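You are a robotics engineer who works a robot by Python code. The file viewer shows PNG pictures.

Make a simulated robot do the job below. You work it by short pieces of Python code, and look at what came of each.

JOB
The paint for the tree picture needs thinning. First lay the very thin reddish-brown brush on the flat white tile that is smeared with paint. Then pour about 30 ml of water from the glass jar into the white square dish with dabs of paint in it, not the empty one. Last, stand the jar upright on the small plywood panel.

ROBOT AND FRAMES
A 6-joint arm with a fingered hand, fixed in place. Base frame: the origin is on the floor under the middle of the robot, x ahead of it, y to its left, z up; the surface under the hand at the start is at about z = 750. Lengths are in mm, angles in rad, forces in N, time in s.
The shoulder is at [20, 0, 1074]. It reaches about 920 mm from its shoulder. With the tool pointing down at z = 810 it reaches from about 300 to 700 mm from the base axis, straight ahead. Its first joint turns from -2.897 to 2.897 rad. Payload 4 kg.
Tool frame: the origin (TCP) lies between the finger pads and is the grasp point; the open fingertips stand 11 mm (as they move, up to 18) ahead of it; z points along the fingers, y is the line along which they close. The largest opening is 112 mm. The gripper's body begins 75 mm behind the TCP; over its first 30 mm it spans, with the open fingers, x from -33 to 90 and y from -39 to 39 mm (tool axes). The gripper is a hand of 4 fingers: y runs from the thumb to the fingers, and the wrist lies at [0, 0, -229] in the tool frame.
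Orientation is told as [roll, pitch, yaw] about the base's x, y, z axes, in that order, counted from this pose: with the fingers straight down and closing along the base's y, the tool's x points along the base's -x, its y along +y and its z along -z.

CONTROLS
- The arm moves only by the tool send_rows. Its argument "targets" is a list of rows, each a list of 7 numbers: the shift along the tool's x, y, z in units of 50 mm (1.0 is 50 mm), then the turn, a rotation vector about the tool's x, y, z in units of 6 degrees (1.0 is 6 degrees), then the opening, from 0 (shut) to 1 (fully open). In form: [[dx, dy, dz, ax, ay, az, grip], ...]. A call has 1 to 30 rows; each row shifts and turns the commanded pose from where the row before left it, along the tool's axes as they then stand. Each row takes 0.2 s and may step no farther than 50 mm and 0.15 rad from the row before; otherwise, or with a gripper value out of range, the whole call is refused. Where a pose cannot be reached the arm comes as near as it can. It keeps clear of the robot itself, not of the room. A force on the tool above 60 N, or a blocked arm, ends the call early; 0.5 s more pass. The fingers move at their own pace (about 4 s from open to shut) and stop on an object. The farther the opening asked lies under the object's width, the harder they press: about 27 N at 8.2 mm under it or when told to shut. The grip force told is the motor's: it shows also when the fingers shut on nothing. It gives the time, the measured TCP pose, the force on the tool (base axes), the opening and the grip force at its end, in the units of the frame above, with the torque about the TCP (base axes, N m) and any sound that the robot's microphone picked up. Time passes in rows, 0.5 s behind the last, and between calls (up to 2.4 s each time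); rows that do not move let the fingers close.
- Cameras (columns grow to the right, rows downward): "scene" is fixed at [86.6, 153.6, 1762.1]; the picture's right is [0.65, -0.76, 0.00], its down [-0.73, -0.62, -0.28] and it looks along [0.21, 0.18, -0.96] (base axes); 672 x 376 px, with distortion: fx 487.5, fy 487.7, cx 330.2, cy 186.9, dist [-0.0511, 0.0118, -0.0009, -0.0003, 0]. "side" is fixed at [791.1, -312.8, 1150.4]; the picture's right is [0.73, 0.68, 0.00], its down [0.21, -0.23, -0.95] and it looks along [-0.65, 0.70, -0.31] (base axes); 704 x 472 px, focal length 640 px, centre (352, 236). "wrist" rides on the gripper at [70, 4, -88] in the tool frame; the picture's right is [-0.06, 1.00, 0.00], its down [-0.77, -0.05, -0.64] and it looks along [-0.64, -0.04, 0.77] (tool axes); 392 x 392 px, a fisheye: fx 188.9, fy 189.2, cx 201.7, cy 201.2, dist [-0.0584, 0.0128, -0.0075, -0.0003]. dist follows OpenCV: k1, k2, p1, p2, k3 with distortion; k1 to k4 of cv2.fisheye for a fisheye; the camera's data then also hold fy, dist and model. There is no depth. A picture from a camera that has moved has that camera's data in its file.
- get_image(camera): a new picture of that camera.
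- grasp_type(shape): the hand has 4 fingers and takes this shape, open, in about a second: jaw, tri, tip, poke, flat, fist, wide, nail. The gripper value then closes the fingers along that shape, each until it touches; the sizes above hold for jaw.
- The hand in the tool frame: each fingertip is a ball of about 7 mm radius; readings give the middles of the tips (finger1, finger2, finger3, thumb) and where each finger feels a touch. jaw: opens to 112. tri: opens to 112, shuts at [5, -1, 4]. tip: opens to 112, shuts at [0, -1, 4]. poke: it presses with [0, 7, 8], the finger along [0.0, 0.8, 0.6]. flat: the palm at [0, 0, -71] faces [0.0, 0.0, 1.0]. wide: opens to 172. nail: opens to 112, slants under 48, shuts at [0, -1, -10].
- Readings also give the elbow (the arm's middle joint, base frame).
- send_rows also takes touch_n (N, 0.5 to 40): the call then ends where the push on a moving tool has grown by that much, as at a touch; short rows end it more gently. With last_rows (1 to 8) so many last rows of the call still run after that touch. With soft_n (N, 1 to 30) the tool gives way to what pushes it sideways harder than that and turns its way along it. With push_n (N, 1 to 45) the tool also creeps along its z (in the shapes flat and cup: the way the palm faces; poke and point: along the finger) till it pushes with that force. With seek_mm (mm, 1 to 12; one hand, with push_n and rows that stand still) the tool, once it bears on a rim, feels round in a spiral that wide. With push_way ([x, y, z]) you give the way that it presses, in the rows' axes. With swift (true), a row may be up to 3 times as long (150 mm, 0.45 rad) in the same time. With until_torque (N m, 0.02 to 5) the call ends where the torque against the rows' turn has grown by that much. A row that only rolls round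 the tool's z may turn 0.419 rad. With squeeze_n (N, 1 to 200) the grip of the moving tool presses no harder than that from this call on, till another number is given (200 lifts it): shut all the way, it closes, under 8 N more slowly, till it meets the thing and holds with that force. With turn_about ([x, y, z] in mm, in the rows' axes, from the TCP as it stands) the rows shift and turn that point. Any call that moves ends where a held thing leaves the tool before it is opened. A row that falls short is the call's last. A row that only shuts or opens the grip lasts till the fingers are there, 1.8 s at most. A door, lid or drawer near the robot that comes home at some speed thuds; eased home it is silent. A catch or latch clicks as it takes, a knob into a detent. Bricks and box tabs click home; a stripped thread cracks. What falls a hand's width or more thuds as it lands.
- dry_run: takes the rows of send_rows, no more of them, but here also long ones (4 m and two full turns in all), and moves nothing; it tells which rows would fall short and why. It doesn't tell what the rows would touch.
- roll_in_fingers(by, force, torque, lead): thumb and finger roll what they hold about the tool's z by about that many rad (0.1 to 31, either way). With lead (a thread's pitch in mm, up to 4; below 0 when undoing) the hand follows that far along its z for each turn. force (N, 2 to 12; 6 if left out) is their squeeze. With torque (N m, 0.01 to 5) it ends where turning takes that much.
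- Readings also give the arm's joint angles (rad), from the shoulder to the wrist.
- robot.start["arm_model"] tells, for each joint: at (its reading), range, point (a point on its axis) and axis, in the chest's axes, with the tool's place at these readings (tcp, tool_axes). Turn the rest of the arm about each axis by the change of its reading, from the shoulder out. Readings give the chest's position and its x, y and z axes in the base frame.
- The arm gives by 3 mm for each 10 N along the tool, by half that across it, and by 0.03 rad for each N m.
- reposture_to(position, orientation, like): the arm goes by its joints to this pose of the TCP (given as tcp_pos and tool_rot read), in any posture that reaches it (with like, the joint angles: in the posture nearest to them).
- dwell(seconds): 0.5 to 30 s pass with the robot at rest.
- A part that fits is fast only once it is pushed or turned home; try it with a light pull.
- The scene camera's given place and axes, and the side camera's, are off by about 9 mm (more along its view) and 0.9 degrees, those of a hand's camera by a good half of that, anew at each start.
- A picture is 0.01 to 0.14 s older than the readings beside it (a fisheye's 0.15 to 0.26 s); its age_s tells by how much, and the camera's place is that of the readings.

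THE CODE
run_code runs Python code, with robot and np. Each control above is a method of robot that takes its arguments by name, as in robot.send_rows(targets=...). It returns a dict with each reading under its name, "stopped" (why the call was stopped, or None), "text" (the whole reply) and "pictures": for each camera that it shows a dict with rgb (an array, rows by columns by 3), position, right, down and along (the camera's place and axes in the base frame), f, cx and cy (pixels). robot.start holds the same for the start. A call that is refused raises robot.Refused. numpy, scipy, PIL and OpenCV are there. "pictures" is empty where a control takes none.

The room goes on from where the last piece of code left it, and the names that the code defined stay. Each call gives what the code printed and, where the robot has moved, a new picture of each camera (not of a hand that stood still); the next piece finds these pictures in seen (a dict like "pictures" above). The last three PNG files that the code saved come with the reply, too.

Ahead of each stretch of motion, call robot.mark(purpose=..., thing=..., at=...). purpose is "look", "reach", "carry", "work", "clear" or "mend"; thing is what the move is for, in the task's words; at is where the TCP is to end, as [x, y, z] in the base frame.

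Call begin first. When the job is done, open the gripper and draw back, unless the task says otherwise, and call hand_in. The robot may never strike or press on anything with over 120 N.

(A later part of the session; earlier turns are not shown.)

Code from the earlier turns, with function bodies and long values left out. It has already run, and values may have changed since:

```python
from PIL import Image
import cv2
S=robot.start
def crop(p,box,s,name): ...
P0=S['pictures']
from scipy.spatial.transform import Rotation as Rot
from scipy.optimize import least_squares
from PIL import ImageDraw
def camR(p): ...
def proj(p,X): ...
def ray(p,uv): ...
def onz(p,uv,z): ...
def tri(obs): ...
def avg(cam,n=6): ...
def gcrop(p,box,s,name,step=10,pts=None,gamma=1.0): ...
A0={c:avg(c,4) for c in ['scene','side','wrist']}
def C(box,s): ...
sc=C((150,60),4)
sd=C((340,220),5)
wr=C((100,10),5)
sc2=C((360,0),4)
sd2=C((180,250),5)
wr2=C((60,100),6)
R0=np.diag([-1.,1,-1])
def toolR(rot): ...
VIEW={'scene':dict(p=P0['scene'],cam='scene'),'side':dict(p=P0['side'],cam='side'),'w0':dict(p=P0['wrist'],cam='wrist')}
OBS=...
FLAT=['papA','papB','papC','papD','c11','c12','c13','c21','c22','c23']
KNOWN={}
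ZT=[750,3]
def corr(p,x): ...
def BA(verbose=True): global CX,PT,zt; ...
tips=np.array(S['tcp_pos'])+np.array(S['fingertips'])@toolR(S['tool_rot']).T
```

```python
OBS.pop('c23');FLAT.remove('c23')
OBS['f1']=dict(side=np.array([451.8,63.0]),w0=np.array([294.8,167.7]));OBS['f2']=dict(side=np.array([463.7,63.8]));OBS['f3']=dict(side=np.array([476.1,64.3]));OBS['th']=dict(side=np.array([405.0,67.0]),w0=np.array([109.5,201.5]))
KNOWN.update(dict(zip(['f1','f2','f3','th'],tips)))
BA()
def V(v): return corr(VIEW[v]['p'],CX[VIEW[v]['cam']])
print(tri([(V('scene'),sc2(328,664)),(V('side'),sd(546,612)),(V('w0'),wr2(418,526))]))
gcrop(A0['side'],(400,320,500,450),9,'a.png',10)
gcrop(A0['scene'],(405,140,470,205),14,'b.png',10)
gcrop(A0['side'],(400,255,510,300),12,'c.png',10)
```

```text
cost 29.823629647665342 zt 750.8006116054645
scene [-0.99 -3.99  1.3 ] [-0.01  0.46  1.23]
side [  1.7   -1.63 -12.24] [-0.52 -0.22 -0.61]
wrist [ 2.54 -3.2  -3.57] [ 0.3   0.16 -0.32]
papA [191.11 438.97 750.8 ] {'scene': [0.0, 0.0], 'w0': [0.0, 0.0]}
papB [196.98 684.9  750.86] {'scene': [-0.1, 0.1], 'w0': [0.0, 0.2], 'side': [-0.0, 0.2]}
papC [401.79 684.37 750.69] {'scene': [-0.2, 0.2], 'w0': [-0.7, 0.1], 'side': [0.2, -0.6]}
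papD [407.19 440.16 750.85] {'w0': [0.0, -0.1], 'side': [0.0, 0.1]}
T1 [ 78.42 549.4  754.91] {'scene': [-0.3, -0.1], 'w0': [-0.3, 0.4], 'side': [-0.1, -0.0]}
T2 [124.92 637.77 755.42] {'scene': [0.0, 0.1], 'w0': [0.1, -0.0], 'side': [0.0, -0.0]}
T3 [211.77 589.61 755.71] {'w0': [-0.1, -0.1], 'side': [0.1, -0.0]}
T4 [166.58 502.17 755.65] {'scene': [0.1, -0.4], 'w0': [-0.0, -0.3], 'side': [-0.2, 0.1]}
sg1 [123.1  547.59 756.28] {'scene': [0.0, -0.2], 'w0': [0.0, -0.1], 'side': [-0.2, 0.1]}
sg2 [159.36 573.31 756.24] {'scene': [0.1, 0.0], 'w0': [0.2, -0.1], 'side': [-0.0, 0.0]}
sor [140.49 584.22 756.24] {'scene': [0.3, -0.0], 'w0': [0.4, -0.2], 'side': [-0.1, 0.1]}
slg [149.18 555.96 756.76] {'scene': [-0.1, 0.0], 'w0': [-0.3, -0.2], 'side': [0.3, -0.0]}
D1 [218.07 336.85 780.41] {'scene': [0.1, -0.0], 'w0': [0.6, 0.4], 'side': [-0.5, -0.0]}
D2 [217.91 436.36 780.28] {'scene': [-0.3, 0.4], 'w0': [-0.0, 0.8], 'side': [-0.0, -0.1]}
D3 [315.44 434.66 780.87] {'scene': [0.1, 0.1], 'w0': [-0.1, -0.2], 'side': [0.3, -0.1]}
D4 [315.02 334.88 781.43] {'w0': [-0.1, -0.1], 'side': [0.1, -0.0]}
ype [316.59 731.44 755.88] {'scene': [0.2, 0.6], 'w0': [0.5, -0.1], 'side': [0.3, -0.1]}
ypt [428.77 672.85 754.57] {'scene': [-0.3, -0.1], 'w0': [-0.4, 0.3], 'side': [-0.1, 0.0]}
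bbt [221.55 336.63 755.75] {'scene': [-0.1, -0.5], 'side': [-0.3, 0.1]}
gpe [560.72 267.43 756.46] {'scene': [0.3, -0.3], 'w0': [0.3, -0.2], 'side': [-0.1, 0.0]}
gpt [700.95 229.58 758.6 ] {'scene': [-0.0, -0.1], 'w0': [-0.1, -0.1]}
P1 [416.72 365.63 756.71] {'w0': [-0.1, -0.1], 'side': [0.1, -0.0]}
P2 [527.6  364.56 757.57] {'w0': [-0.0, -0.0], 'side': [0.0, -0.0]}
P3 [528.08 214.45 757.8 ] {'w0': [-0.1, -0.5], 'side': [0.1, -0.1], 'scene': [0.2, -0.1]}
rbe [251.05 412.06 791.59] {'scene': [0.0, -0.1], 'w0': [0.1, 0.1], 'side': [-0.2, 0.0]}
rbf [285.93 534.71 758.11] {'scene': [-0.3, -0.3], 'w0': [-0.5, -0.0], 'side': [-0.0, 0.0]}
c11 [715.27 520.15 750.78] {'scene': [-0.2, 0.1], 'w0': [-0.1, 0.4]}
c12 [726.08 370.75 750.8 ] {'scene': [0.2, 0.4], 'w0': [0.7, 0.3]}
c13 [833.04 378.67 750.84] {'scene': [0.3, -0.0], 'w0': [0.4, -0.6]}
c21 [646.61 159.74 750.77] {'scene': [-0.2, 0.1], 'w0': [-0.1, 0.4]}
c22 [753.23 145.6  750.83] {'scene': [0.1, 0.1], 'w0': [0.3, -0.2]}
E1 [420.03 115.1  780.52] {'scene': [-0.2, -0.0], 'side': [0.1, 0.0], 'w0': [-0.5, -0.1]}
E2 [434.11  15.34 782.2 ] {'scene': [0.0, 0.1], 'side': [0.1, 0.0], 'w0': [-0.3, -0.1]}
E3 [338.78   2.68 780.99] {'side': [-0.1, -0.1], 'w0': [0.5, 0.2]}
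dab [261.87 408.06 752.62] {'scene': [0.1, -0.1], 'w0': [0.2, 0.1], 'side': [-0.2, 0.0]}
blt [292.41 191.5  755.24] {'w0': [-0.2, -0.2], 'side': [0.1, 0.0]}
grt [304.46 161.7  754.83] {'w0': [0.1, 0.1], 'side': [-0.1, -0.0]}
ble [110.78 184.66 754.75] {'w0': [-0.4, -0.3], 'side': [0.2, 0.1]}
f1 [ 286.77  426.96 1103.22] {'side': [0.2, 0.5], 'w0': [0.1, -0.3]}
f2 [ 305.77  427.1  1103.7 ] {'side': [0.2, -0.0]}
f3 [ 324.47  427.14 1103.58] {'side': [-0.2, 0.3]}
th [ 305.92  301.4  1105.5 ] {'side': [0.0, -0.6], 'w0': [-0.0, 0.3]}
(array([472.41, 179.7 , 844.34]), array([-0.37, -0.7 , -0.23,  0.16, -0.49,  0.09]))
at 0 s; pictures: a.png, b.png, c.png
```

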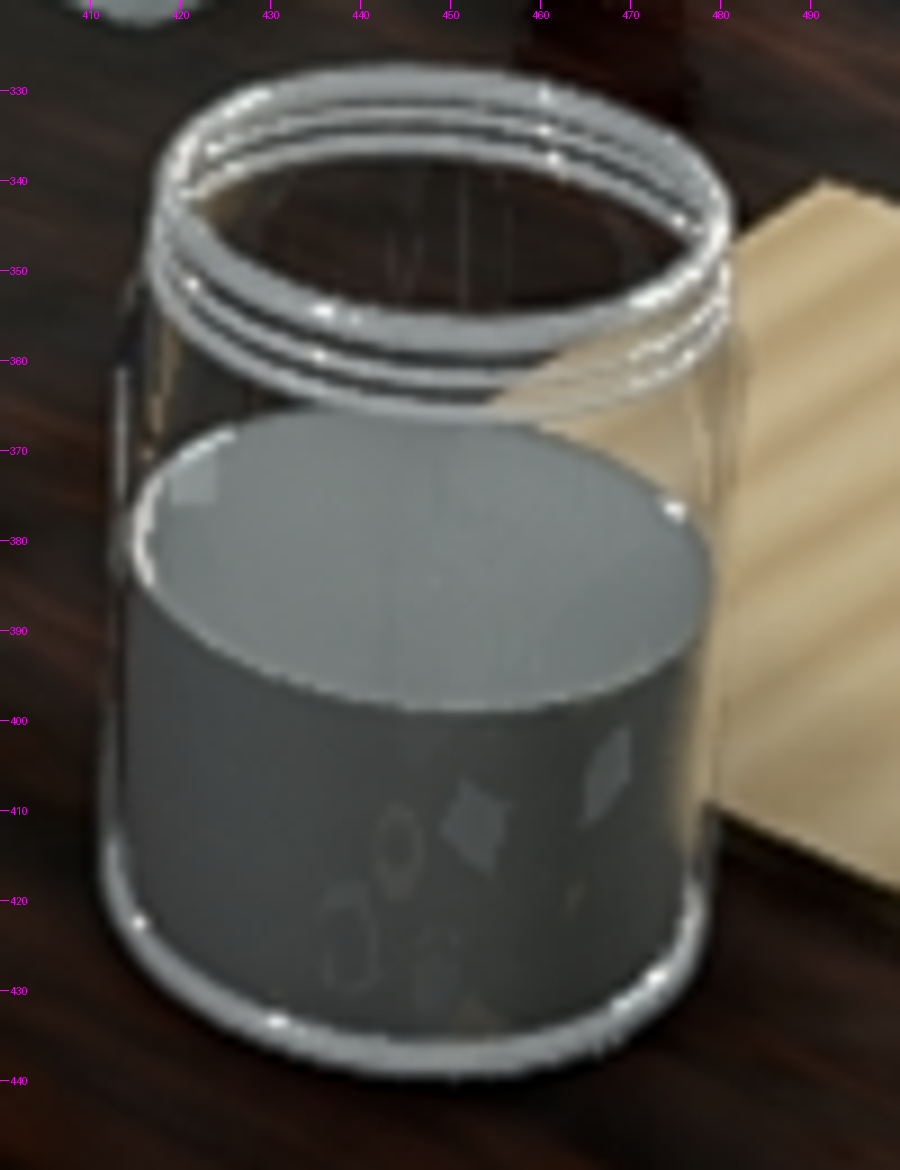

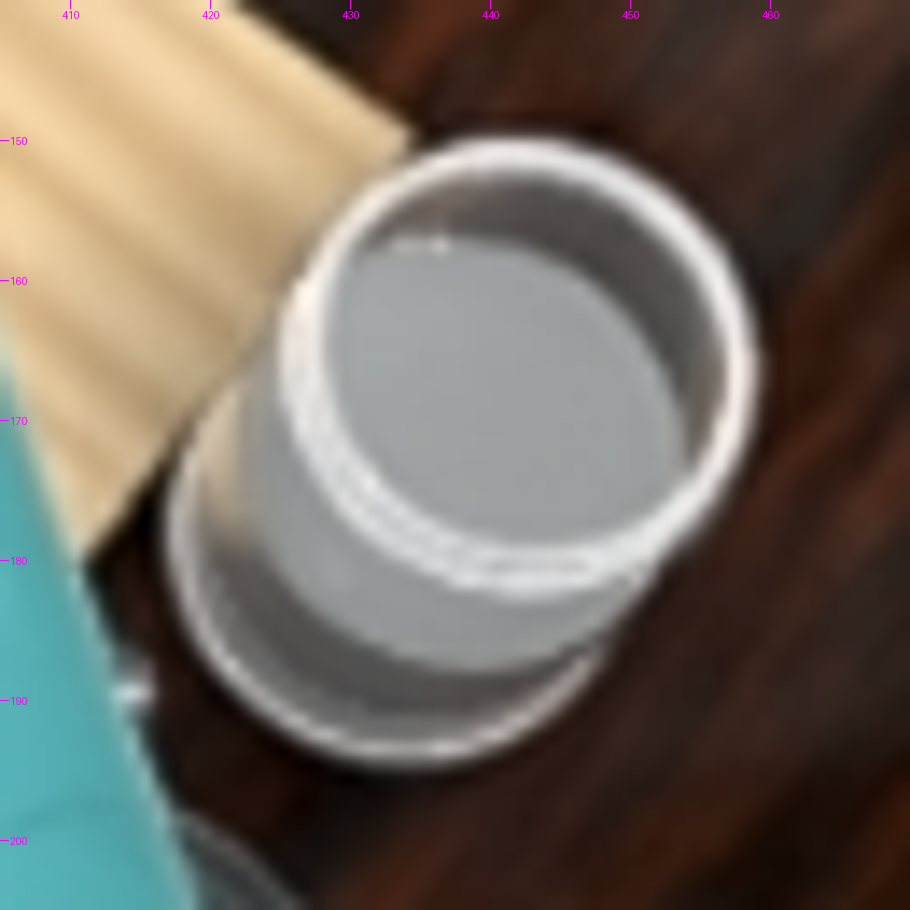

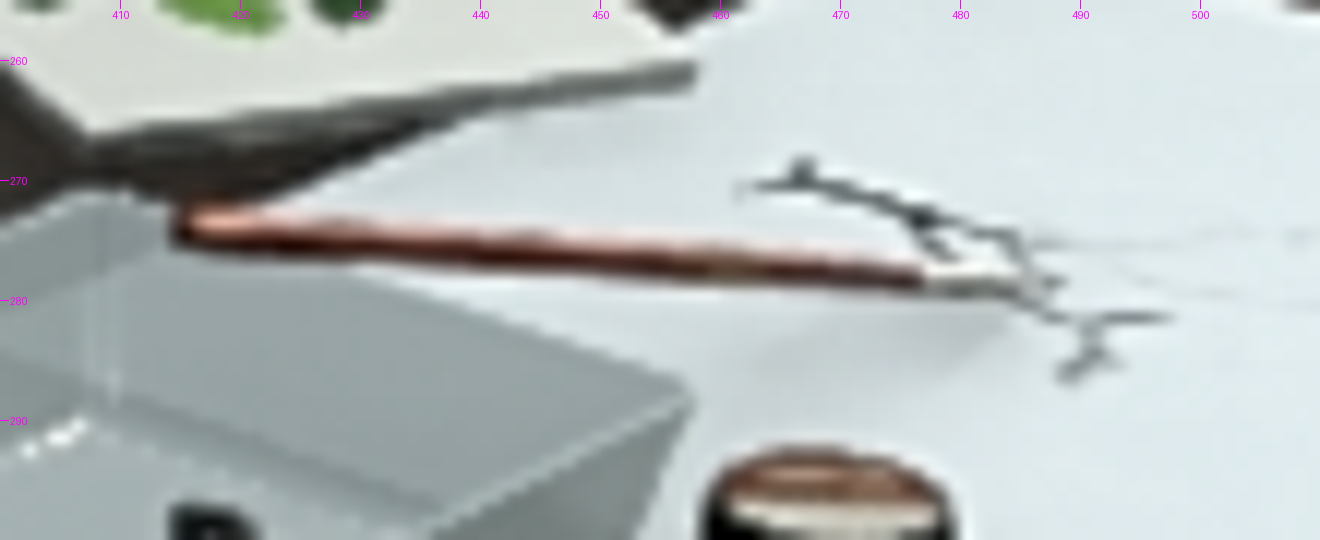

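```python
a_=C((400,320),9); b_=C((405,140),14)
def circ(c,r,R=np.eye(3),n=360):
    t=np.linspace(0,2*np.pi,n,endpoint=False); return np.array(c)+r*(np.outer(np.cos(t),R[:,0])+np.outer(np.sin(t),R[:,1]))
def cres(p,pts,c,r):
    return [ (np.linalg.norm(onz(p,uv,c[2])[:2]-c[:2])-r) for uv in pts]
W_side=[a_(*q) for q in [(133,530),(712,580),(460,712),(300,688),(200,638),(600,697),(680,650),(600,450),(680,515),(240,426),(170,465)]]
W_scene=[b_(*q) for q in [(470,236),(600,285),(685,440),(480,672),(350,635),(590,640),(280,560)]]
R_side=[a_(*q) for q in [(410,63),(270,87),(165,170),(600,103),(700,165),(735,225)]]
R_scene=[b_(*q) for q in [(520,138),(757,370),(685,205),(370,195),(715,510)]]
Rin_side=[a_(*q) for q in [(470,314),(330,295),(230,245),(600,305),(690,260)]]
B_side=[a_(*q) for q in [(100,860),(150,965),(280,1045),(450,1080),(600,1055),(690,975),(708,910)]]
B_scene=[b_(*q) for q in [(166,520),(230,690),(410,768),(560,715)]]
WB_side=[a_(*q) for q in [(450,1040),(300,1012),(160,925),(600,1012),(670,950),(122,840)]]
def f(x):
    c=x[:2]
    return np.r_[cres(V('side'),W_side,np.r_[c,x[2]],x[3]),cres(V('scene'),W_scene,np.r_[c,x[2]],x[3]),
      cres(V('side'),R_side,np.r_[c,x[4]],x[5]),cres(V('scene'),R_scene,np.r_[c,x[4]],x[5]),cres(V('side'),Rin_side,np.r_[c,x[4]],x[8]),
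      cres(V('side'),B_side,np.r_[c,x[6]],x[7]),cres(V('scene'),B_scene,np.r_[c,x[6]],x[7]),cres(V('side'),WB_side,np.r_[c,x[9]],x[3])]
s=least_squares(f,[472,180,805,32,845,32,751,35,29,755]); print(s.x); print(s.fun)
e=PT['rbe'];fe=PT['rbf'];u=(fe-e)/np.linalg.norm(fe-e);print(u,np.linalg.norm(fe-e),np.degrees(np.arcsin(u[2])),np.degrees(np.arctan2(u[1],u[0])))
for L in [140,145,150,155,160]: print(L,e+u*L,proj(V('side'),e+u*L),proj(V('scene'),e+u*L))
gcrop(A0['scene'],(215,120,315,205),12,'a.png',10,gamma=2)
gcrop(A0['wrist'],(205,65,305,125),12,'b.png',10,gamma=2)
```

```text
[473.98 177.88 800.38  33.5  846.69  32.09 754.98  36.12  28.43 758.35]
[-0.15 -0.34 -0.31  0.08 -0.19  0.32 -0.26  0.49 -0.73  0.01 -0.2   0.18  0.49 -0.28  0.94  0.77  0.52 -0.33  0.97 -0.77 -0.46 -0.5  -0.65  0.35
 -0.28 -0.17 -0.31 -0.23  2.04 -0.93 -0.06  0.01  0.16  0.82 -0.63 -1.28 -0.73  0.65  0.72 -0.61 -0.11  0.4   0.8   0.55  0.23  0.61 -0.5  -1.1
  0.71 -0.21 -0.53]
[ 0.26  0.93 -0.25] 131.83909394769495 -14.710918842284133 74.12660502310824
140 [288.09 542.3  756.04] [[480.55 278.47]] [[250.67 141.59]]
145 [289.41 546.96 754.77] [[482.71 278.63]] [[249.59 140.13]]
150 [290.73 551.61 753.5 ] [[484.86 278.78]] [[248.52 138.68]]
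155 [292.06 556.26 752.23] [[487.   278.94]] [[247.45 137.24]]
160 [293.38 560.91 750.96] [[489.13 279.1 ]] [[246.38 135.81]]
at 0 s; pictures: a.png, b.png
```

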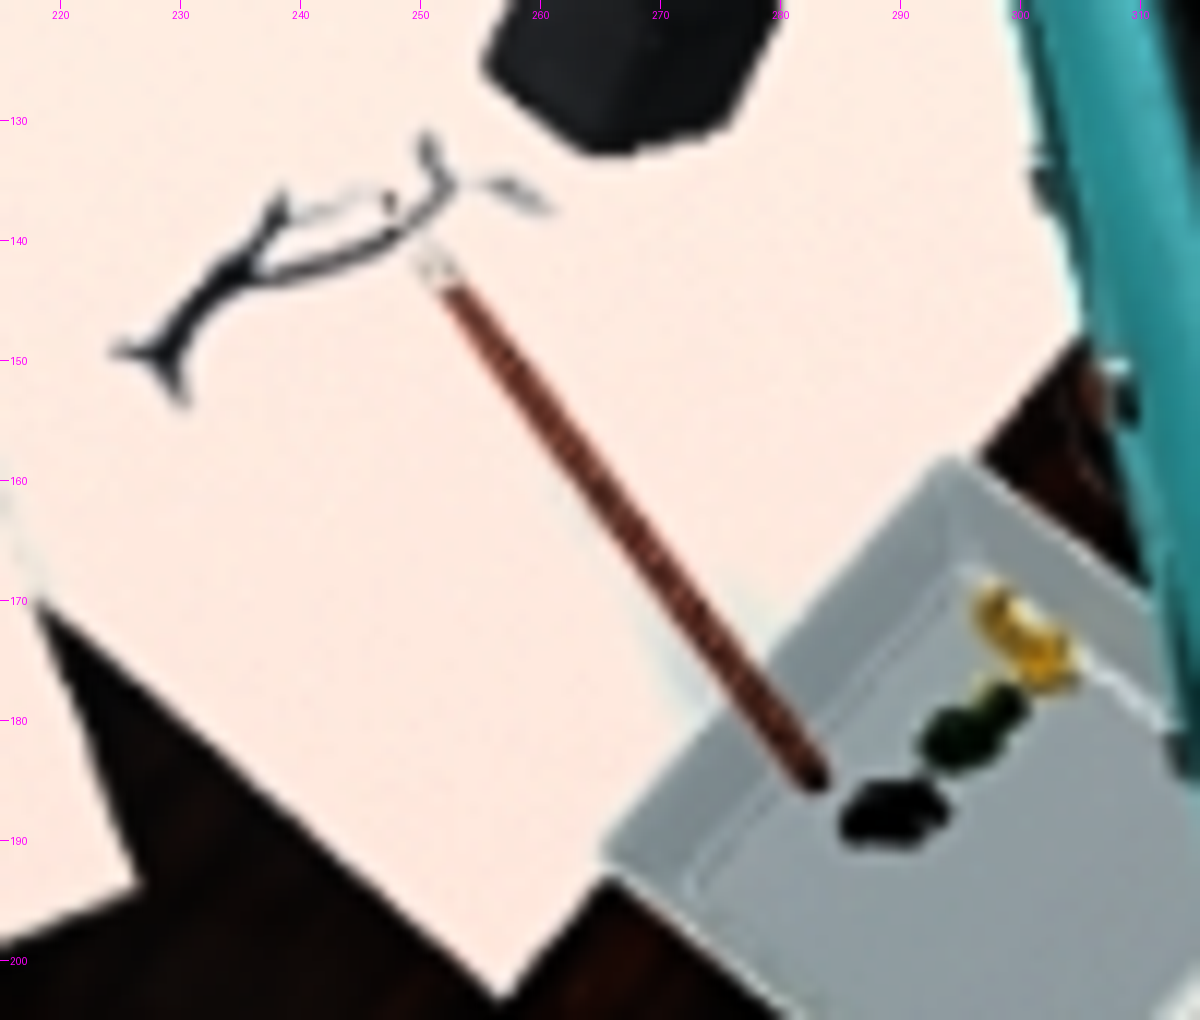

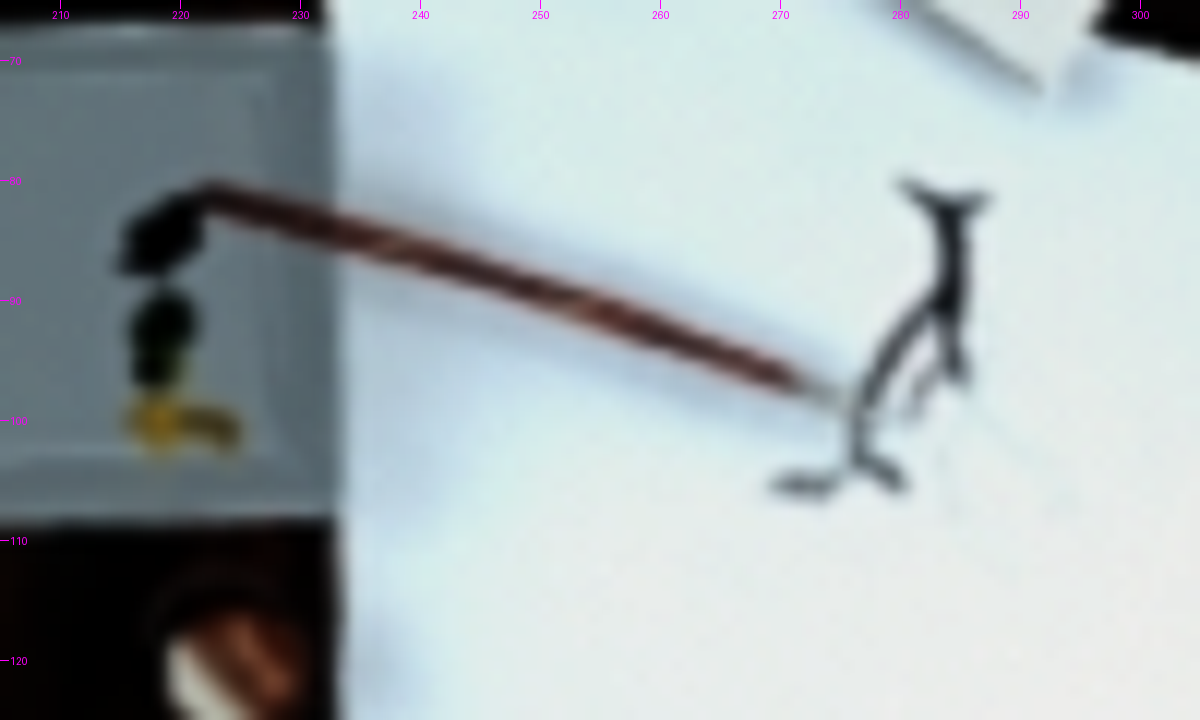

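```python
AM=S['arm_model']; CH=np.array([0,0,1074.0])
def fk(q):
    R=np.eye(3);t=np.zeros(3);pts=[]
    for i in range(7):
        ax=np.array(AM['axis'][i]);pt=np.array(AM['point'][i]); pts.append(R@pt+t+CH)
        if np.linalg.norm(ax)<.5: continue
        Ri=Rot.from_rotvec(ax/np.linalg.norm(ax)*(q[i]-AM['at'][i])).as_matrix()
        t=t+R@(pt-Ri@pt);R=R@Ri
    return R@np.array(AM['tcp'])+t+CH, R@np.array(AM['tool_axes']).T, pts
IDX=[0,1,3,4,5,6]; RG=np.array(AM['range'])[IDX]
def ik(p,R,q0=None):
    q0=np.array(AM['at'] if q0 is None else q0)
    def full(x): q=np.zeros(7);q[IDX]=x;return q
    def f(x):
        a,b,_=fk(full(x)); return np.r_[a-p,200*Rot.from_matrix(R.T@b).as_rotvec()]
    s=least_squares(f,np.clip(q0[IDX],RG[:,0]+1e-3,RG[:,1]-1e-3),bounds=(RG[:,0],RG[:,1])); return full(s.x),round(float(np.linalg.norm(s.fun)),2)
def Raz(az,el):
    # tool z points along azimuth az, el below the horizon; tool x is up/forward
    a,e=np.radians([az,el]); h=np.array([np.cos(a),np.sin(a),0]);Z=np.array([0,0,1.])
    z=h*np.cos(e)-Z*np.sin(e); x=h*np.sin(e)+Z*np.cos(e); return np.array([x,np.cross(z,x),z]).T
print('brush',ik(np.array([271,482,775]),Raz(74.1,104.7)))
print('tile',ik(np.array([146,566,767]),Raz(107,90)))
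for az in [60,75,90,105]:
  for el in [25,35,45]:
    print(az,el,'jar',*ik(np.array([474,178,800]),Raz(az,el)),'ply',*ik(np.array([472,290,807]),Raz(az,el)))
    print('     pour',*ik(np.array([267,335,850]),Raz(az,el+40)),*ik(np.array([267,335,835]),Raz(az,el+68)))
for n,o in dict(pot=[(V('side'),sd(647,380)),(V('w0'),wr(621,555))],eraser=[(V('side'),sd(165,715)),(V('w0'),wr(187,588))],tape=[(V('scene'),sc2(644,857)),(V('w0'),wr2(170,540))],red=[(V('side'),sd(1278,660)),(V('w0'),wr(563,912))]).items(): print(n,tri(o))
```

```text
brush (array([-1.12,  1.16,  0.  ,  1.25,  0.08,  0.99,  1.34]), 0.0)
tile (array([-1.35,  1.12,  0.  ,  1.36, -0.  ,  0.66,  1.05]), 0.0)
60 25 jar [ 0.21  1.29  0.    2.16 -1.22 -0.4  -0.17] 0.0 ply [-0.11  1.26  0.    2.12 -1.2  -0.67  0.04] 0.0
     pour [-0.88  0.67  0.    2.43 -0.07 -0.38  1.39] 0.0 [-0.94  0.74  0.    2.05  0.01  0.4   1.46] 0.0
60 35 jar [ 0.14  1.15  0.    2.19 -0.98 -0.43  0.06] 0.0 ply [-0.19  1.11  0.    2.13 -0.87 -0.62  0.37] 0.0
     pour [-0.91  0.65  0.    2.3  -0.04 -0.07  1.43] 0.0 [-0.95  0.81  0.    1.9   0.03  0.66  1.46] 0.0
60 45 jar [ 0.04  1.02  0.    2.18 -0.74 -0.38  0.31] 0.0 ply [-0.28  0.99  0.    2.1  -0.59 -0.49  0.66] 0.0
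     pour [-0.93  0.67  0.    2.17 -0.01  0.22  1.45] 0.0 [-0.96  0.89  0.    1.74  0.05  0.91  1.45] 0.0
75 25 jar [ 0.23  1.26  0.    1.97 -1.14 -0.07 -0.07] 0.0 ply [-0.05  1.25  0.    1.95 -1.13 -0.31  0.08] 0.0
     pour [-0.77  0.68  0.    2.4  -0.23 -0.31  1.01] 0.0 [-0.95  0.74  0.    2.05  0.02  0.39  1.2 ] 0.0
75 35 jar [ 0.16  1.15  0.    2.02 -0.96 -0.09  0.04] 0.0 ply [-0.12  1.13  0.    1.98 -0.92 -0.29  0.25] 0.0
     pour [-0.85  0.66  0.    2.29 -0.11 -0.04  1.12] 0.0 [-0.99  0.8   0.    1.91  0.09  0.64  1.21] 0.0
75 45 jar [ 0.08  1.04  0.    2.04 -0.77 -0.08  0.18] 0.0 ply [-0.2   1.03  0.    1.97 -0.71 -0.21  0.43] 0.0
     pour [-0.91  0.67  0.    2.16 -0.03  0.22  1.18] 0.0 [-1.03  0.88  0.    1.76  0.17  0.88  1.18] 0.0
90 25 jar [ 0.22  1.29  0.    1.74 -1.15  0.25  0.01] 0.0 ply [-0.03  1.27  0.    1.73 -1.13  0.03  0.14] 0.0
     pour [-0.69  0.69  0.    2.35 -0.34 -0.18  0.68] 0.0 [-0.96  0.74  0.    2.06  0.03  0.38  0.95] 0.0
90 35 jar [ 0.16  1.17  0.    1.82 -0.98  0.22  0.03] 0.0 ply [-0.09  1.16  0.    1.79 -0.96  0.04  0.21] 0.0
     pour [-0.8   0.67  0.    2.26 -0.18  0.02  0.82] 0.0 [-1.03  0.8   0.    1.93  0.14  0.6   0.96] 0.0
90 45 jar [ 0.09  1.07  0.    1.87 -0.8   0.2   0.08] 0.0 ply [-0.16  1.07  0.    1.81 -0.78  0.07  0.3 ] 0.0
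     pour [-0.89  0.68  0.    2.15 -0.06  0.24  0.91] 0.0 [-1.09  0.87  0.    1.8   0.27  0.81  0.92] 0.0
105 25 jar [ 0.19  1.36  0.    1.46 -1.25  0.54  0.14] 0.0 ply [-0.03  1.34  0.    1.45 -1.22  0.35  0.24] 0.0
     pour [-0.64  0.71  0.    2.28 -0.4  -0.02  0.41] 0.0 [-0.97  0.74  0.    2.07  0.04  0.37  0.69] 0.0
105 35 jar [ 0.14  1.23  0.    1.59 -1.04  0.51  0.06] 0.0 ply [-0.08  1.22  0.    1.55 -1.03  0.35  0.22] 0.0
     pour [-0.77  0.68  0.    2.22 -0.23  0.11  0.55] 0.0 [-1.06  0.79  0.    1.97  0.19  0.54  0.71] 0.0
105 45 jar [ 0.07  1.12  0.    1.68 -0.85  0.47  0.02] 0.0 ply [-0.15  1.13  0.    1.62 -0.85  0.36  0.22] 0.0
     pour [-0.88  0.68  0.    2.14 -0.07  0.27  0.64] 0.0 [-1.14  0.86  0.    1.85  0.34  0.72  0.69] 0.0
pot (array([346.95, 415.49, 782.81]), array([-0.29,  0.07,  0.29,  0.37]))
eraser (array([348.78, 204.72, 761.34]), array([ 0.  ,  0.  , -0.01, -0.01]))
tape (array([516.97, -11.33, 776.06]), array([-0.19,  0.54,  0.44,  0.8 ]))
red (array([547.48, 382.95, 781.83]), array([-0.06,  0.03,  0.09,  0.14]))
at 0 s; pictures: none, as the robot has not moved
```

```python
CMD=dict(p=np.array(S['tcp_pos'],float),R=toolR(S['tool_rot']),g=1.0)
LOG=[]
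def rows_of(poses):
    p,R=CMD['p'],CMD['R'];rows=[]
    for q,Q,g in poses:
        rows.append([*(R.T@(q-p)/50),*(Rot.from_matrix(R.T@Q).as_rotvec()/np.radians(6)),float(np.clip(g,0,1))]);p,R=q,Q
    return [[float(v) for v in r] for r in rows]
def ease(t): return 0.5-0.5*np.cos(np.pi*t)
def line(p,R,g,n,ctrl=None,e=ease,frm=None):
    p0,Ra,g0=frm or (CMD['p'],CMD['R'],CMD['g']); p=np.array(p,float); rv=Rot.from_matrix(Ra.T@R).as_rotvec(); out=[]
    for i in range(1,n+1):
        s=e(i/n); cp=[p0]+[np.array(c,float) for c in (ctrl or [])]+[p]
        while len(cp)>1: cp=[a+(b-a)*s for a,b in zip(cp,cp[1:])]
        out.append((cp[0],Ra@Rot.from_rotvec(rv*s).as_matrix(),g0+(g-g0)*i/n))
    return out
def run(poses,show=True,**kw):
    global last
    r=robot.send_rows(targets=rows_of(poses),**kw); last=r; LOG.append(r)
    CMD.update(p=poses[-1][0].copy(),R=poses[-1][1].copy(),g=poses[-1][2])
    if show: print(r['text'])
    print('stopped',r['stopped'],'err',np.array(r['tcp_pos'])-CMD['p'],np.degrees(Rot.from_matrix(CMD['R'].T@toolR(r['tool_rot'])).as_rotvec()))
    if r['stopped']: CMD.update(p=np.array(r['tcp_pos'],float),R=toolR(r['tool_rot']))
    return r
Rb=Raz(74.1,104.7); Gb=e+u*74-Rb[:,2]*3.0
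pre=Gb-Rb[:,2]*55
path=line(pre,Rb,30/112,17,ctrl=[pre-Rb[:,2]*110])
print(robot.dry_run(targets=rows_of(path))['text'])
robot.mark(purpose='reach',thing='very thin reddish-brown brush',at=Gb.tolist())
r=run(path); print(r['pictures'].keys())
```

```text
every row is in reach
fingertips at the last pose, as now bent (base frame): [[340.0, 495.0, 820.0], [335.0, 477.0, 824.0], [330.0, 459.0, 829.0], [214.0, 512.0, 826.0]]
Traceback (most recent call last):
  File "code7", line 30, in <module>
    r=run(path); print(r['pictures'].keys())
  File "code7", line 19, in run
    r=robot.send_rows(targets=rows_of(poses),**kw); last=r; LOG.append(r)
Refused: row 7 steps farther than a row can; nothing moved
at 0 s; pictures: scene, wrist, side
```

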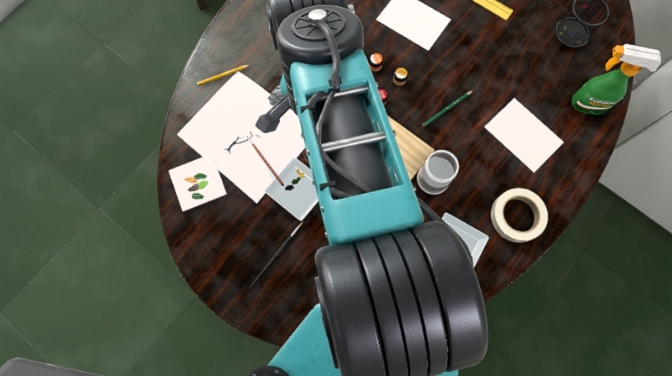

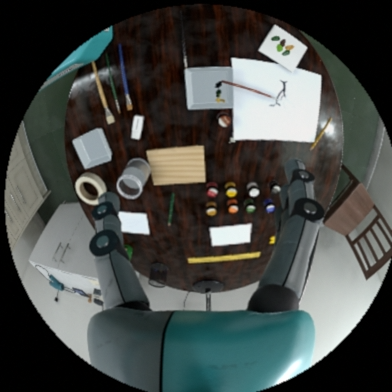

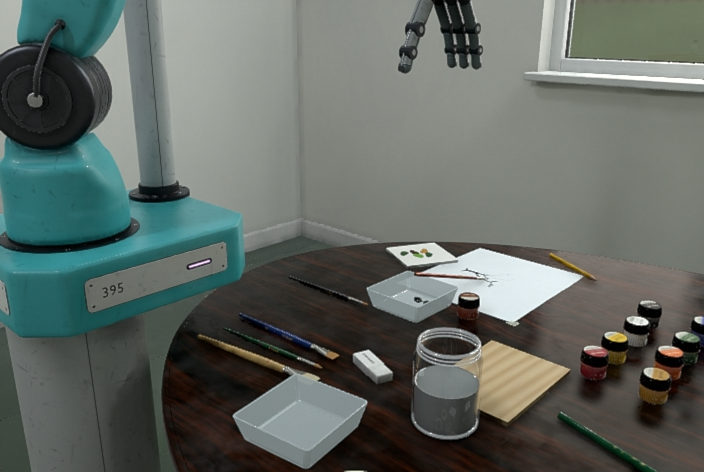

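```python
path=line(pre,Rb,30/112,21,ctrl=[pre-Rb[:,2]*110])
robot.mark(purpose='reach',thing='very thin reddish-brown brush',at=Gb.tolist())
r=run(path); print(r['pictures'].keys())
A1={c:avg(c,3) for c in ['scene','side','wrist']}; r1=r
def tipsW(r): return np.array(r['tcp_pos'])+np.array(r['fingertips'])@toolR(r['tool_rot']).T
pts=np.array([v for k,v in PT.items() if k not in KNOWN]+list(tipsW(r)))
gcrop(A1['wrist'],(40,20,360,290),4.5,'a.png',20,pts=proj(corr(A1['wrist'],CX['wrist']),pts))
gcrop(A1['side'],(370,140,540,330),7,'b.png',10,pts=proj(V('side'),pts))
```

```text
clock: 4.7
tcp_pos: [273.9, 496.3, 830.1]
tool_rot: [-0.001, -0.261, -1.85]
contact_force: [-0.6, 0.3, -0.3]
wrist_torque: [-0.03, -0.03, 0.01]
finger_gap: 29.9
grip_force: 0.0
shape: jaw
fingertips: [[19.0, 21.0, 4.4], [0.2, 21.6, 3.8], [-18.9, 20.9, 4.5], [0.5, -21.3, 2.0]]
joint angles: [-1.126, 1.096, 0.0, 1.187, 0.094, 1.115, 1.326]
elbow: [177.6, 327.8, 1222.5]
joints allow a turn about the tool's z of: [1.571, -4.189]
chest position: [-0.1, 0.1, 1074.4]
chest axes: [[1.0, 0.0, 0.0], [0.0, 1.0, 0.0], [0.0, 0.0, 1.0]]
stopped None err [-0.76  1.24  1.2 ] [ 0.08 -0.25  0.09]
dict_keys([])
at 5 s; pictures: scene, wrist, side, a.png, b.png
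```

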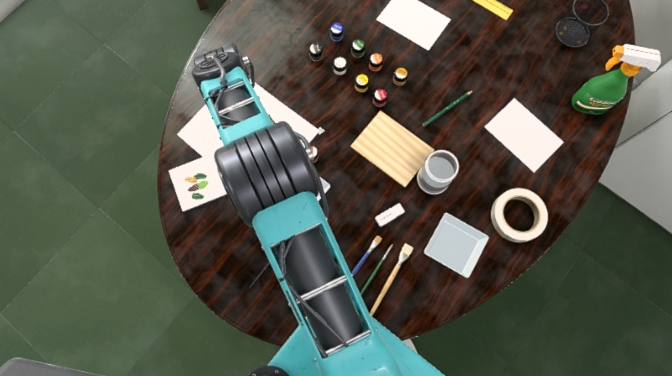

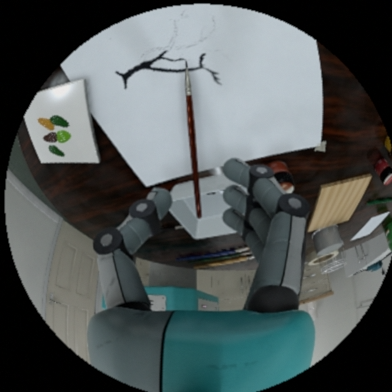

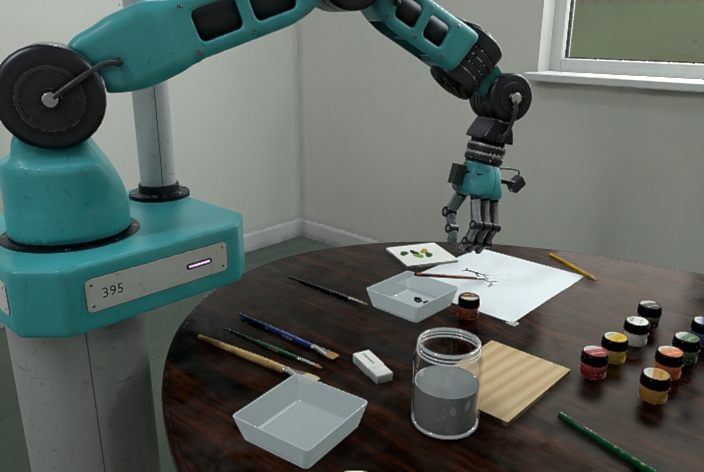

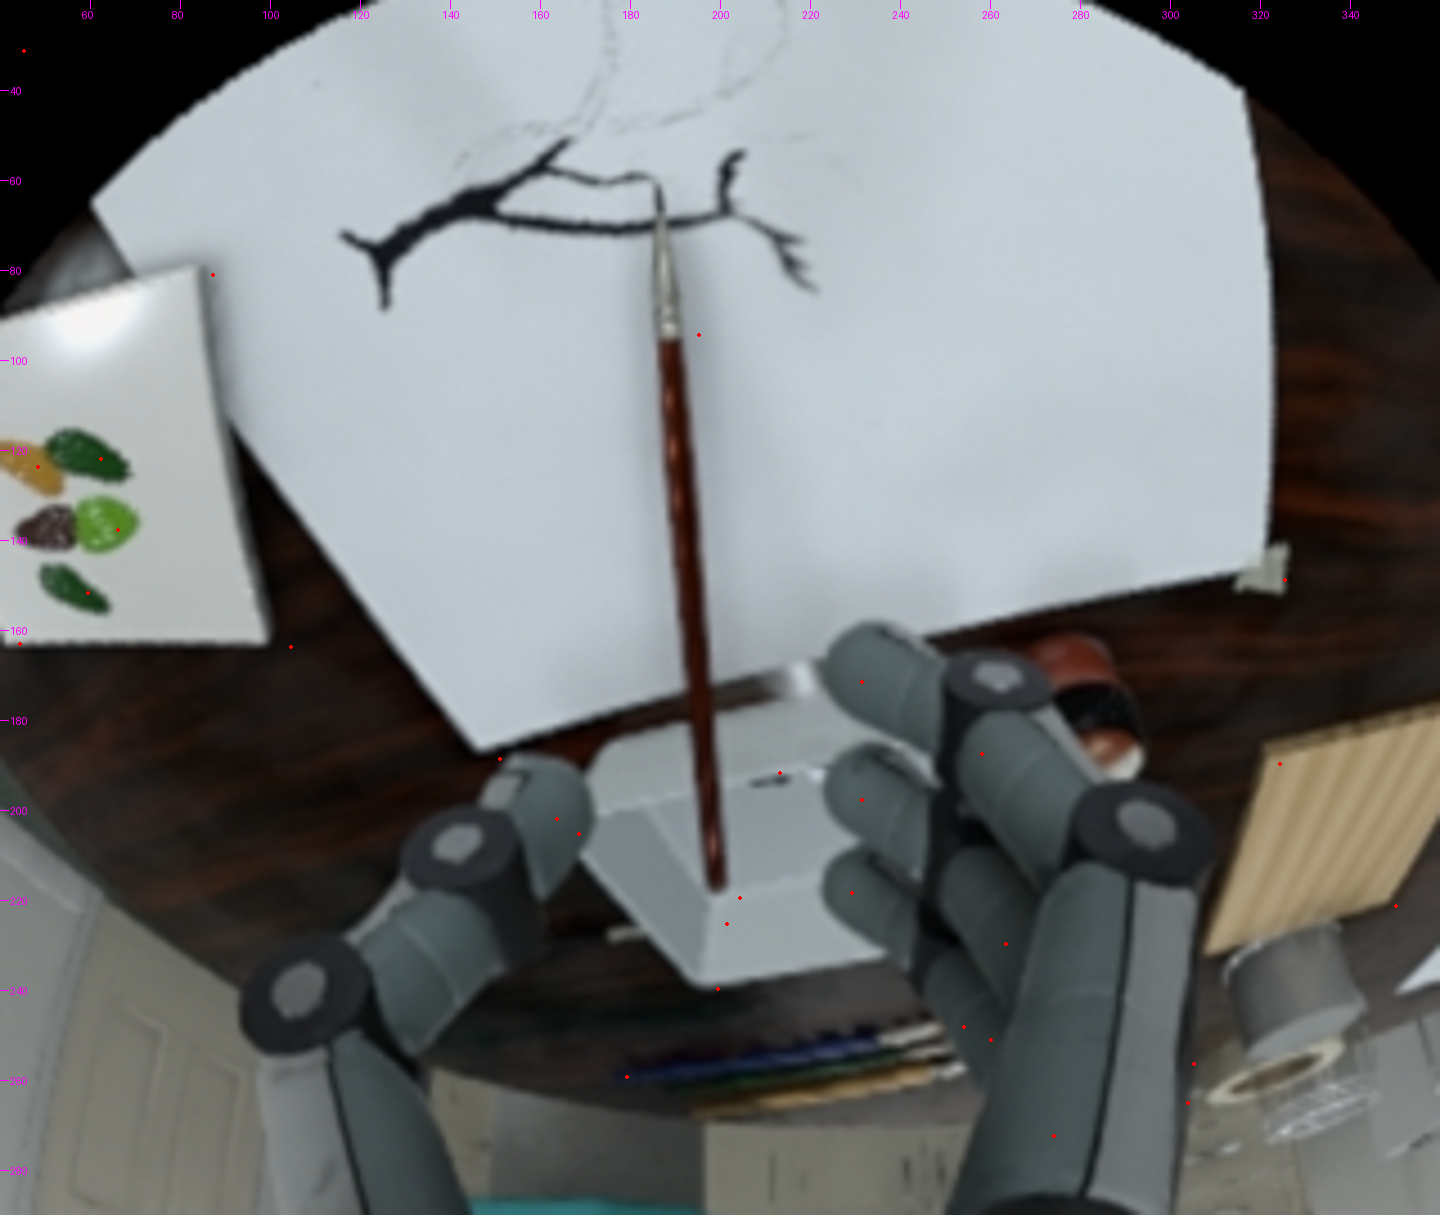

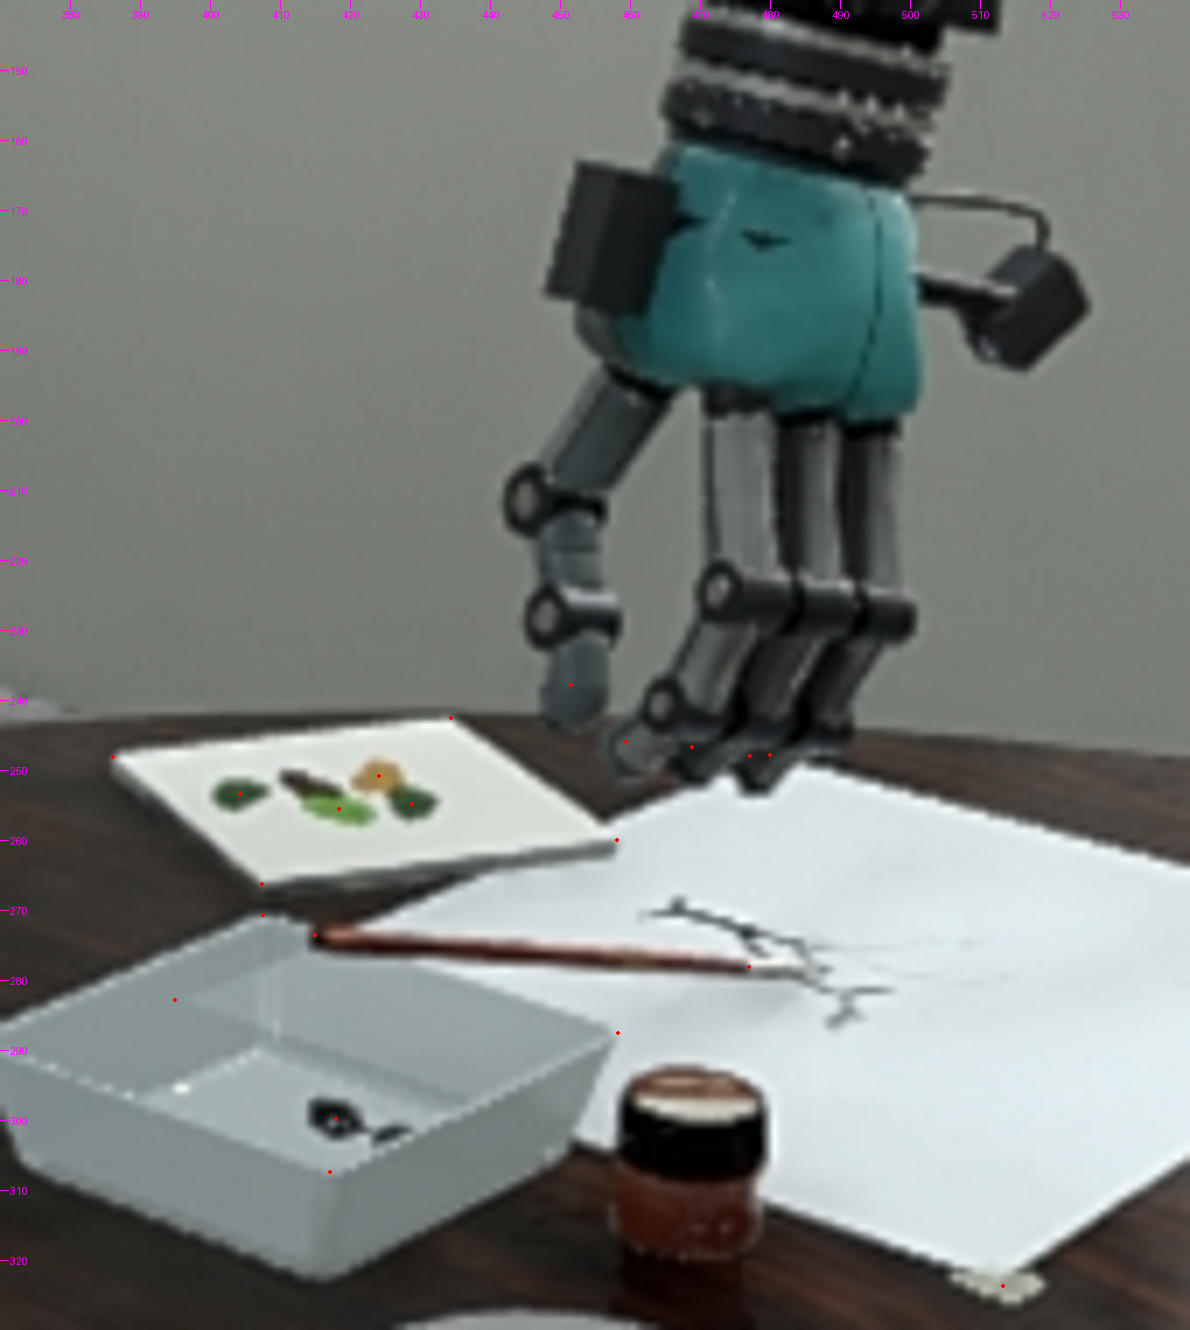

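```python
w1=C((40,20),4.5); s1=C((370,140),7)
VIEW['w1']=dict(p=A1['wrist'],cam='wrist')
for n,q in dict(papA=(477,754),papD=(1264,566),T3=(198,265),T4=(269,644),sg1=(74,589),sg2=(87,454),slg=(106,523),rbf=(670,338),rbe=(716,889),P1=(1266,753),P2=(1440+0,0),D1=(699,990)).items():
    if n!='P2': OBS[n]['w1']=w1(*q)
t1=tipsW(r1)
OBS['f1b']=dict(w1=w1(863,659));OBS['f2b']=dict(w1=w1(858,783));OBS['f3b']=dict(w1=w1(853,880),side=s1(633,750));OBS['thb']=dict(w1=w1(551,799),side=s1(574,692))
KNOWN.update(dict(zip(['f1b','f2b','f3b','thb'],t1)))
sa=C((215,120),12); wa=C((205,65),12); da=C((400,255),12)
OBS['tr1']=dict(w1=w1(386,255),scene=sa(165,354),w0=wa(948,207),side=da(802,184))
OBS['tr2']=dict(w1=w1(726,213),scene=sa(447,185),w0=wa(862,462),side=da(1090,320))
OBS['tr3']=dict(w1=w1(545,165),scene=sa(275,220),w0=wa(953,345))
FLAT+=['tr1','tr2','tr3']
BA()
e=PT['rbe'];fe=PT['rbf'];u=(fe-e)/np.linalg.norm(fe-e);print(u,np.linalg.norm(fe-e),np.degrees(np.arcsin(u[2])),np.degrees(np.arctan2(u[1],u[0])))
print('brush in tool',(np.array([e,e+u*74,fe])-r1['tcp_pos'])@toolR(r1['tool_rot']))
print('tip',onz(V('w1'),w1(657,180),751.5))
gcrop(A1['scene'],(335,90,515,290),6,'a.png',10,pts=proj(V('scene'),np.array(list(PT.values()))))
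```

```text
cost 82.75122495845616 zt 750.0413927264273
scene [ 1.9  -7.48  0.82] [-0.32  0.05  1.35]
side [ 1.4  -0.08 -9.16] [-0.31 -0.26 -0.29]
wrist [ 2.37  0.68 -3.79] [ 1.18  0.33 -0.23]
papA [185.97 441.85 750.06] {'scene': [-0.2, 0.2], 'w0': [0.3, -0.2], 'w1': [0.4, -0.0]}
papB [192.39 688.93 750.14] {'scene': [-0.3, 0.0], 'w0': [-0.3, 0.1], 'side': [0.1, 0.3]}
papC [397.82 687.   749.87] {'scene': [-0.1, 0.1], 'w0': [-0.9, -0.1], 'side': [0.3, -0.9]}
papD [402.84 442.82 749.84] {'w0': [0.3, -0.4], 'side': [0.0, -0.1], 'w1': [0.3, 0.3]}
T1 [ 73.62 552.55 755.57] {'scene': [-0.4, -0.1], 'w0': [-0.4, 0.7], 'side': [-0.2, -0.1]}
T2 [120.21 641.42 755.6 ] {'scene': [-0.1, 0.0], 'w0': [-0.3, 0.1], 'side': [0.1, -0.1]}
T3 [207.57 593.75 754.58] {'w0': [-0.0, -0.1], 'side': [0.5, 0.3], 'w1': [-0.1, 0.2]}
T4 [161.64 505.2  756.04] {'scene': [-0.2, -0.4], 'w0': [0.1, -0.4], 'side': [-0.3, -0.1], 'w1': [0.3, -0.1]}
sg1 [118.47 550.65 756.58] {'scene': [-0.0, -0.2], 'w0': [-0.1, 0.1], 'side': [-0.2, 0.1], 'w1': [-0.1, 0.0]}
sg2 [154.78 576.6  756.2 ] {'scene': [0.0, -0.0], 'w0': [0.0, -0.0], 'side': [0.0, 0.1], 'w1': [-0.0, 0.0]}
sor [135.84 587.52 756.4 ] {'scene': [0.1, -0.1], 'w0': [0.2, -0.1], 'side': [-0.1, 0.1]}
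slg [144.84 559.1  756.38] {'scene': [-0.0, -0.0], 'w0': [-0.4, 0.0], 'side': [0.4, 0.3], 'w1': [-0.3, 0.1]}
D1 [213.54 339.29 780.43] {'scene': [0.0, 0.0], 'w0': [1.2, -0.0], 'side': [-0.6, -0.0], 'w1': [0.4, 0.0]}
D2 [213.88 438.59 780.46] {'scene': [-0.2, 0.4], 'w0': [0.1, 0.7], 'side': [-0.1, -0.1]}
D3 [311.61 436.76 780.48] {'scene': [0.3, 0.0], 'w0': [0.0, -0.5], 'side': [0.3, -0.1]}
D4 [311.67 336.22 781.57] {'w0': [-0.1, -0.1], 'side': [0.1, -0.0]}
ype [312.56 735.04 754.83] {'scene': [0.2, 0.5], 'w0': [0.2, -0.4], 'side': [0.5, -0.2]}
ypt [424.87 675.79 752.93] {'scene': [-0.2, -0.2], 'w0': [-0.5, -0.0], 'side': [-0.0, -0.0]}
bbt [217.07 339.07 755.84] {'scene': [-0.1, -0.5], 'side': [-0.4, 0.1]}
gpe [556.42 269.69 754.24] {'scene': [0.4, -0.5], 'w0': [0.4, -0.2], 'side': [-0.2, 0.0]}
gpt [696.49 231.79 754.42] {'scene': [-0.0, -0.1], 'w0': [-0.1, -0.1]}
P1 [412.5  368.44 754.92] {'w0': [0.3, -0.5], 'side': [0.2, 0.2], 'w1': [0.0, 0.4]}
P2 [523.69 366.33 755.9 ] {'w0': [-0.0, -0.0], 'side': [0.0, -0.0]}
P3 [523.67 216.7  755.86] {'w0': [-0.0, -0.6], 'side': [0.0, -0.0], 'scene': [0.3, -0.2]}
rbe [246.61 414.91 790.8 ] {'scene': [-0.2, -0.1], 'w0': [0.6, -0.4], 'side': [-0.3, 0.3], 'w1': [0.4, 0.2]}
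rbf [281.54 535.77 759.13] {'scene': [0.1, -0.1], 'w0': [-0.9, -0.3], 'side': [-0.6, -0.7], 'w1': [0.2, -0.5]}
c11 [708.85 521.38 750.01] {'scene': [-0.2, 0.2], 'w0': [-0.0, 0.6]}
c12 [719.24 372.4  750.03] {'scene': [0.1, 0.5], 'w0': [0.6, 0.6]}
c13 [825.06 380.18 750.05] {'scene': [0.2, 0.1], 'w0': [0.3, -0.0]}
c21 [640.34 162.28 749.99] {'scene': [-0.3, 0.1], 'w0': [-0.3, 0.6]}
c22 [745.82 148.25 750.03] {'scene': [-0.1, 0.1], 'w0': [-0.0, 0.2]}
E1 [415.74 117.17 779.64] {'scene': [-0.0, -0.1], 'side': [0.1, 0.0], 'w0': [-0.5, -0.3]}
E2 [429.57  17.49 781.12] {'scene': [0.1, 0.1], 'side': [0.2, -0.0], 'w0': [-0.4, -0.4]}
E3 [334.99   4.24 781.27] {'side': [-0.1, -0.0], 'w0': [0.4, 0.2]}
dab [257.68 410.24 752.52] {'scene': [0.3, -0.2], 'w0': [0.4, -0.1], 'side': [-0.3, 0.0]}
blt [288.73 192.88 755.71] {'w0': [-0.2, -0.2], 'side': [0.1, 0.0]}
grt [300.72 163.12 755.24] {'w0': [0.1, 0.1], 'side': [-0.1, -0.0]}
ble [107.33 185.92 756.65] {'w0': [-0.1, -0.1], 'side': [0.1, 0.0]}
f1 [ 286.77  426.96 1103.22] {'side': [0.2, 0.6], 'w0': [-0.9, -3.7]}
f2 [ 305.77  427.1  1103.7 ] {'side': [0.2, 0.0]}
f3 [ 324.47  427.14 1103.58] {'side': [-0.1, 0.2]}
th [ 305.92  301.4  1105.5 ] {'side': [-0.0, -0.5], 'w0': [-0.2, -2.4]}
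f1b [298.83 507.06 820.93] {'w1': [-0.7, 1.4]}
f2b [294.44 489.59 826.36] {'w1': [0.6, 0.4]}
f3b [288.63 471.87 830.61] {'w1': [-0.6, 0.2], 'side': [0.1, -0.4]}
thb [253.42 502.14 828.06] {'w1': [1.2, 1.3], 'side': [0.6, -0.2]}
tr1 [239.7  572.   750.11] {'w1': [-0.1, -0.1], 'scene': [0.1, 0.3], 'w0': [-0.1, 0.3], 'side': [-0.0, 0.1]}
tr2 [297.87 553.4  750.36] {'w1': [0.1, -0.5], 'scene': [0.2, 0.2], 'w0': [-0.3, -0.5], 'side': [-0.4, 0.5]}
tr3 [272.82 574.04 750.01] {'w1': [-0.3, 0.0], 'scene': [0.2, 0.1], 'w0': [-0.2, 1.0]}
[ 0.27  0.93 -0.24] 129.73415337580303 -14.130735095387111 73.88008755046323
brush in tool [[-72.72  -3.74  60.1 ]
 [  1.28  -3.59  59.04]
 [ 57.    -3.47  58.24]]
tip [289.23 563.45 751.5 ]
at 5 s; pictures: a.png
```

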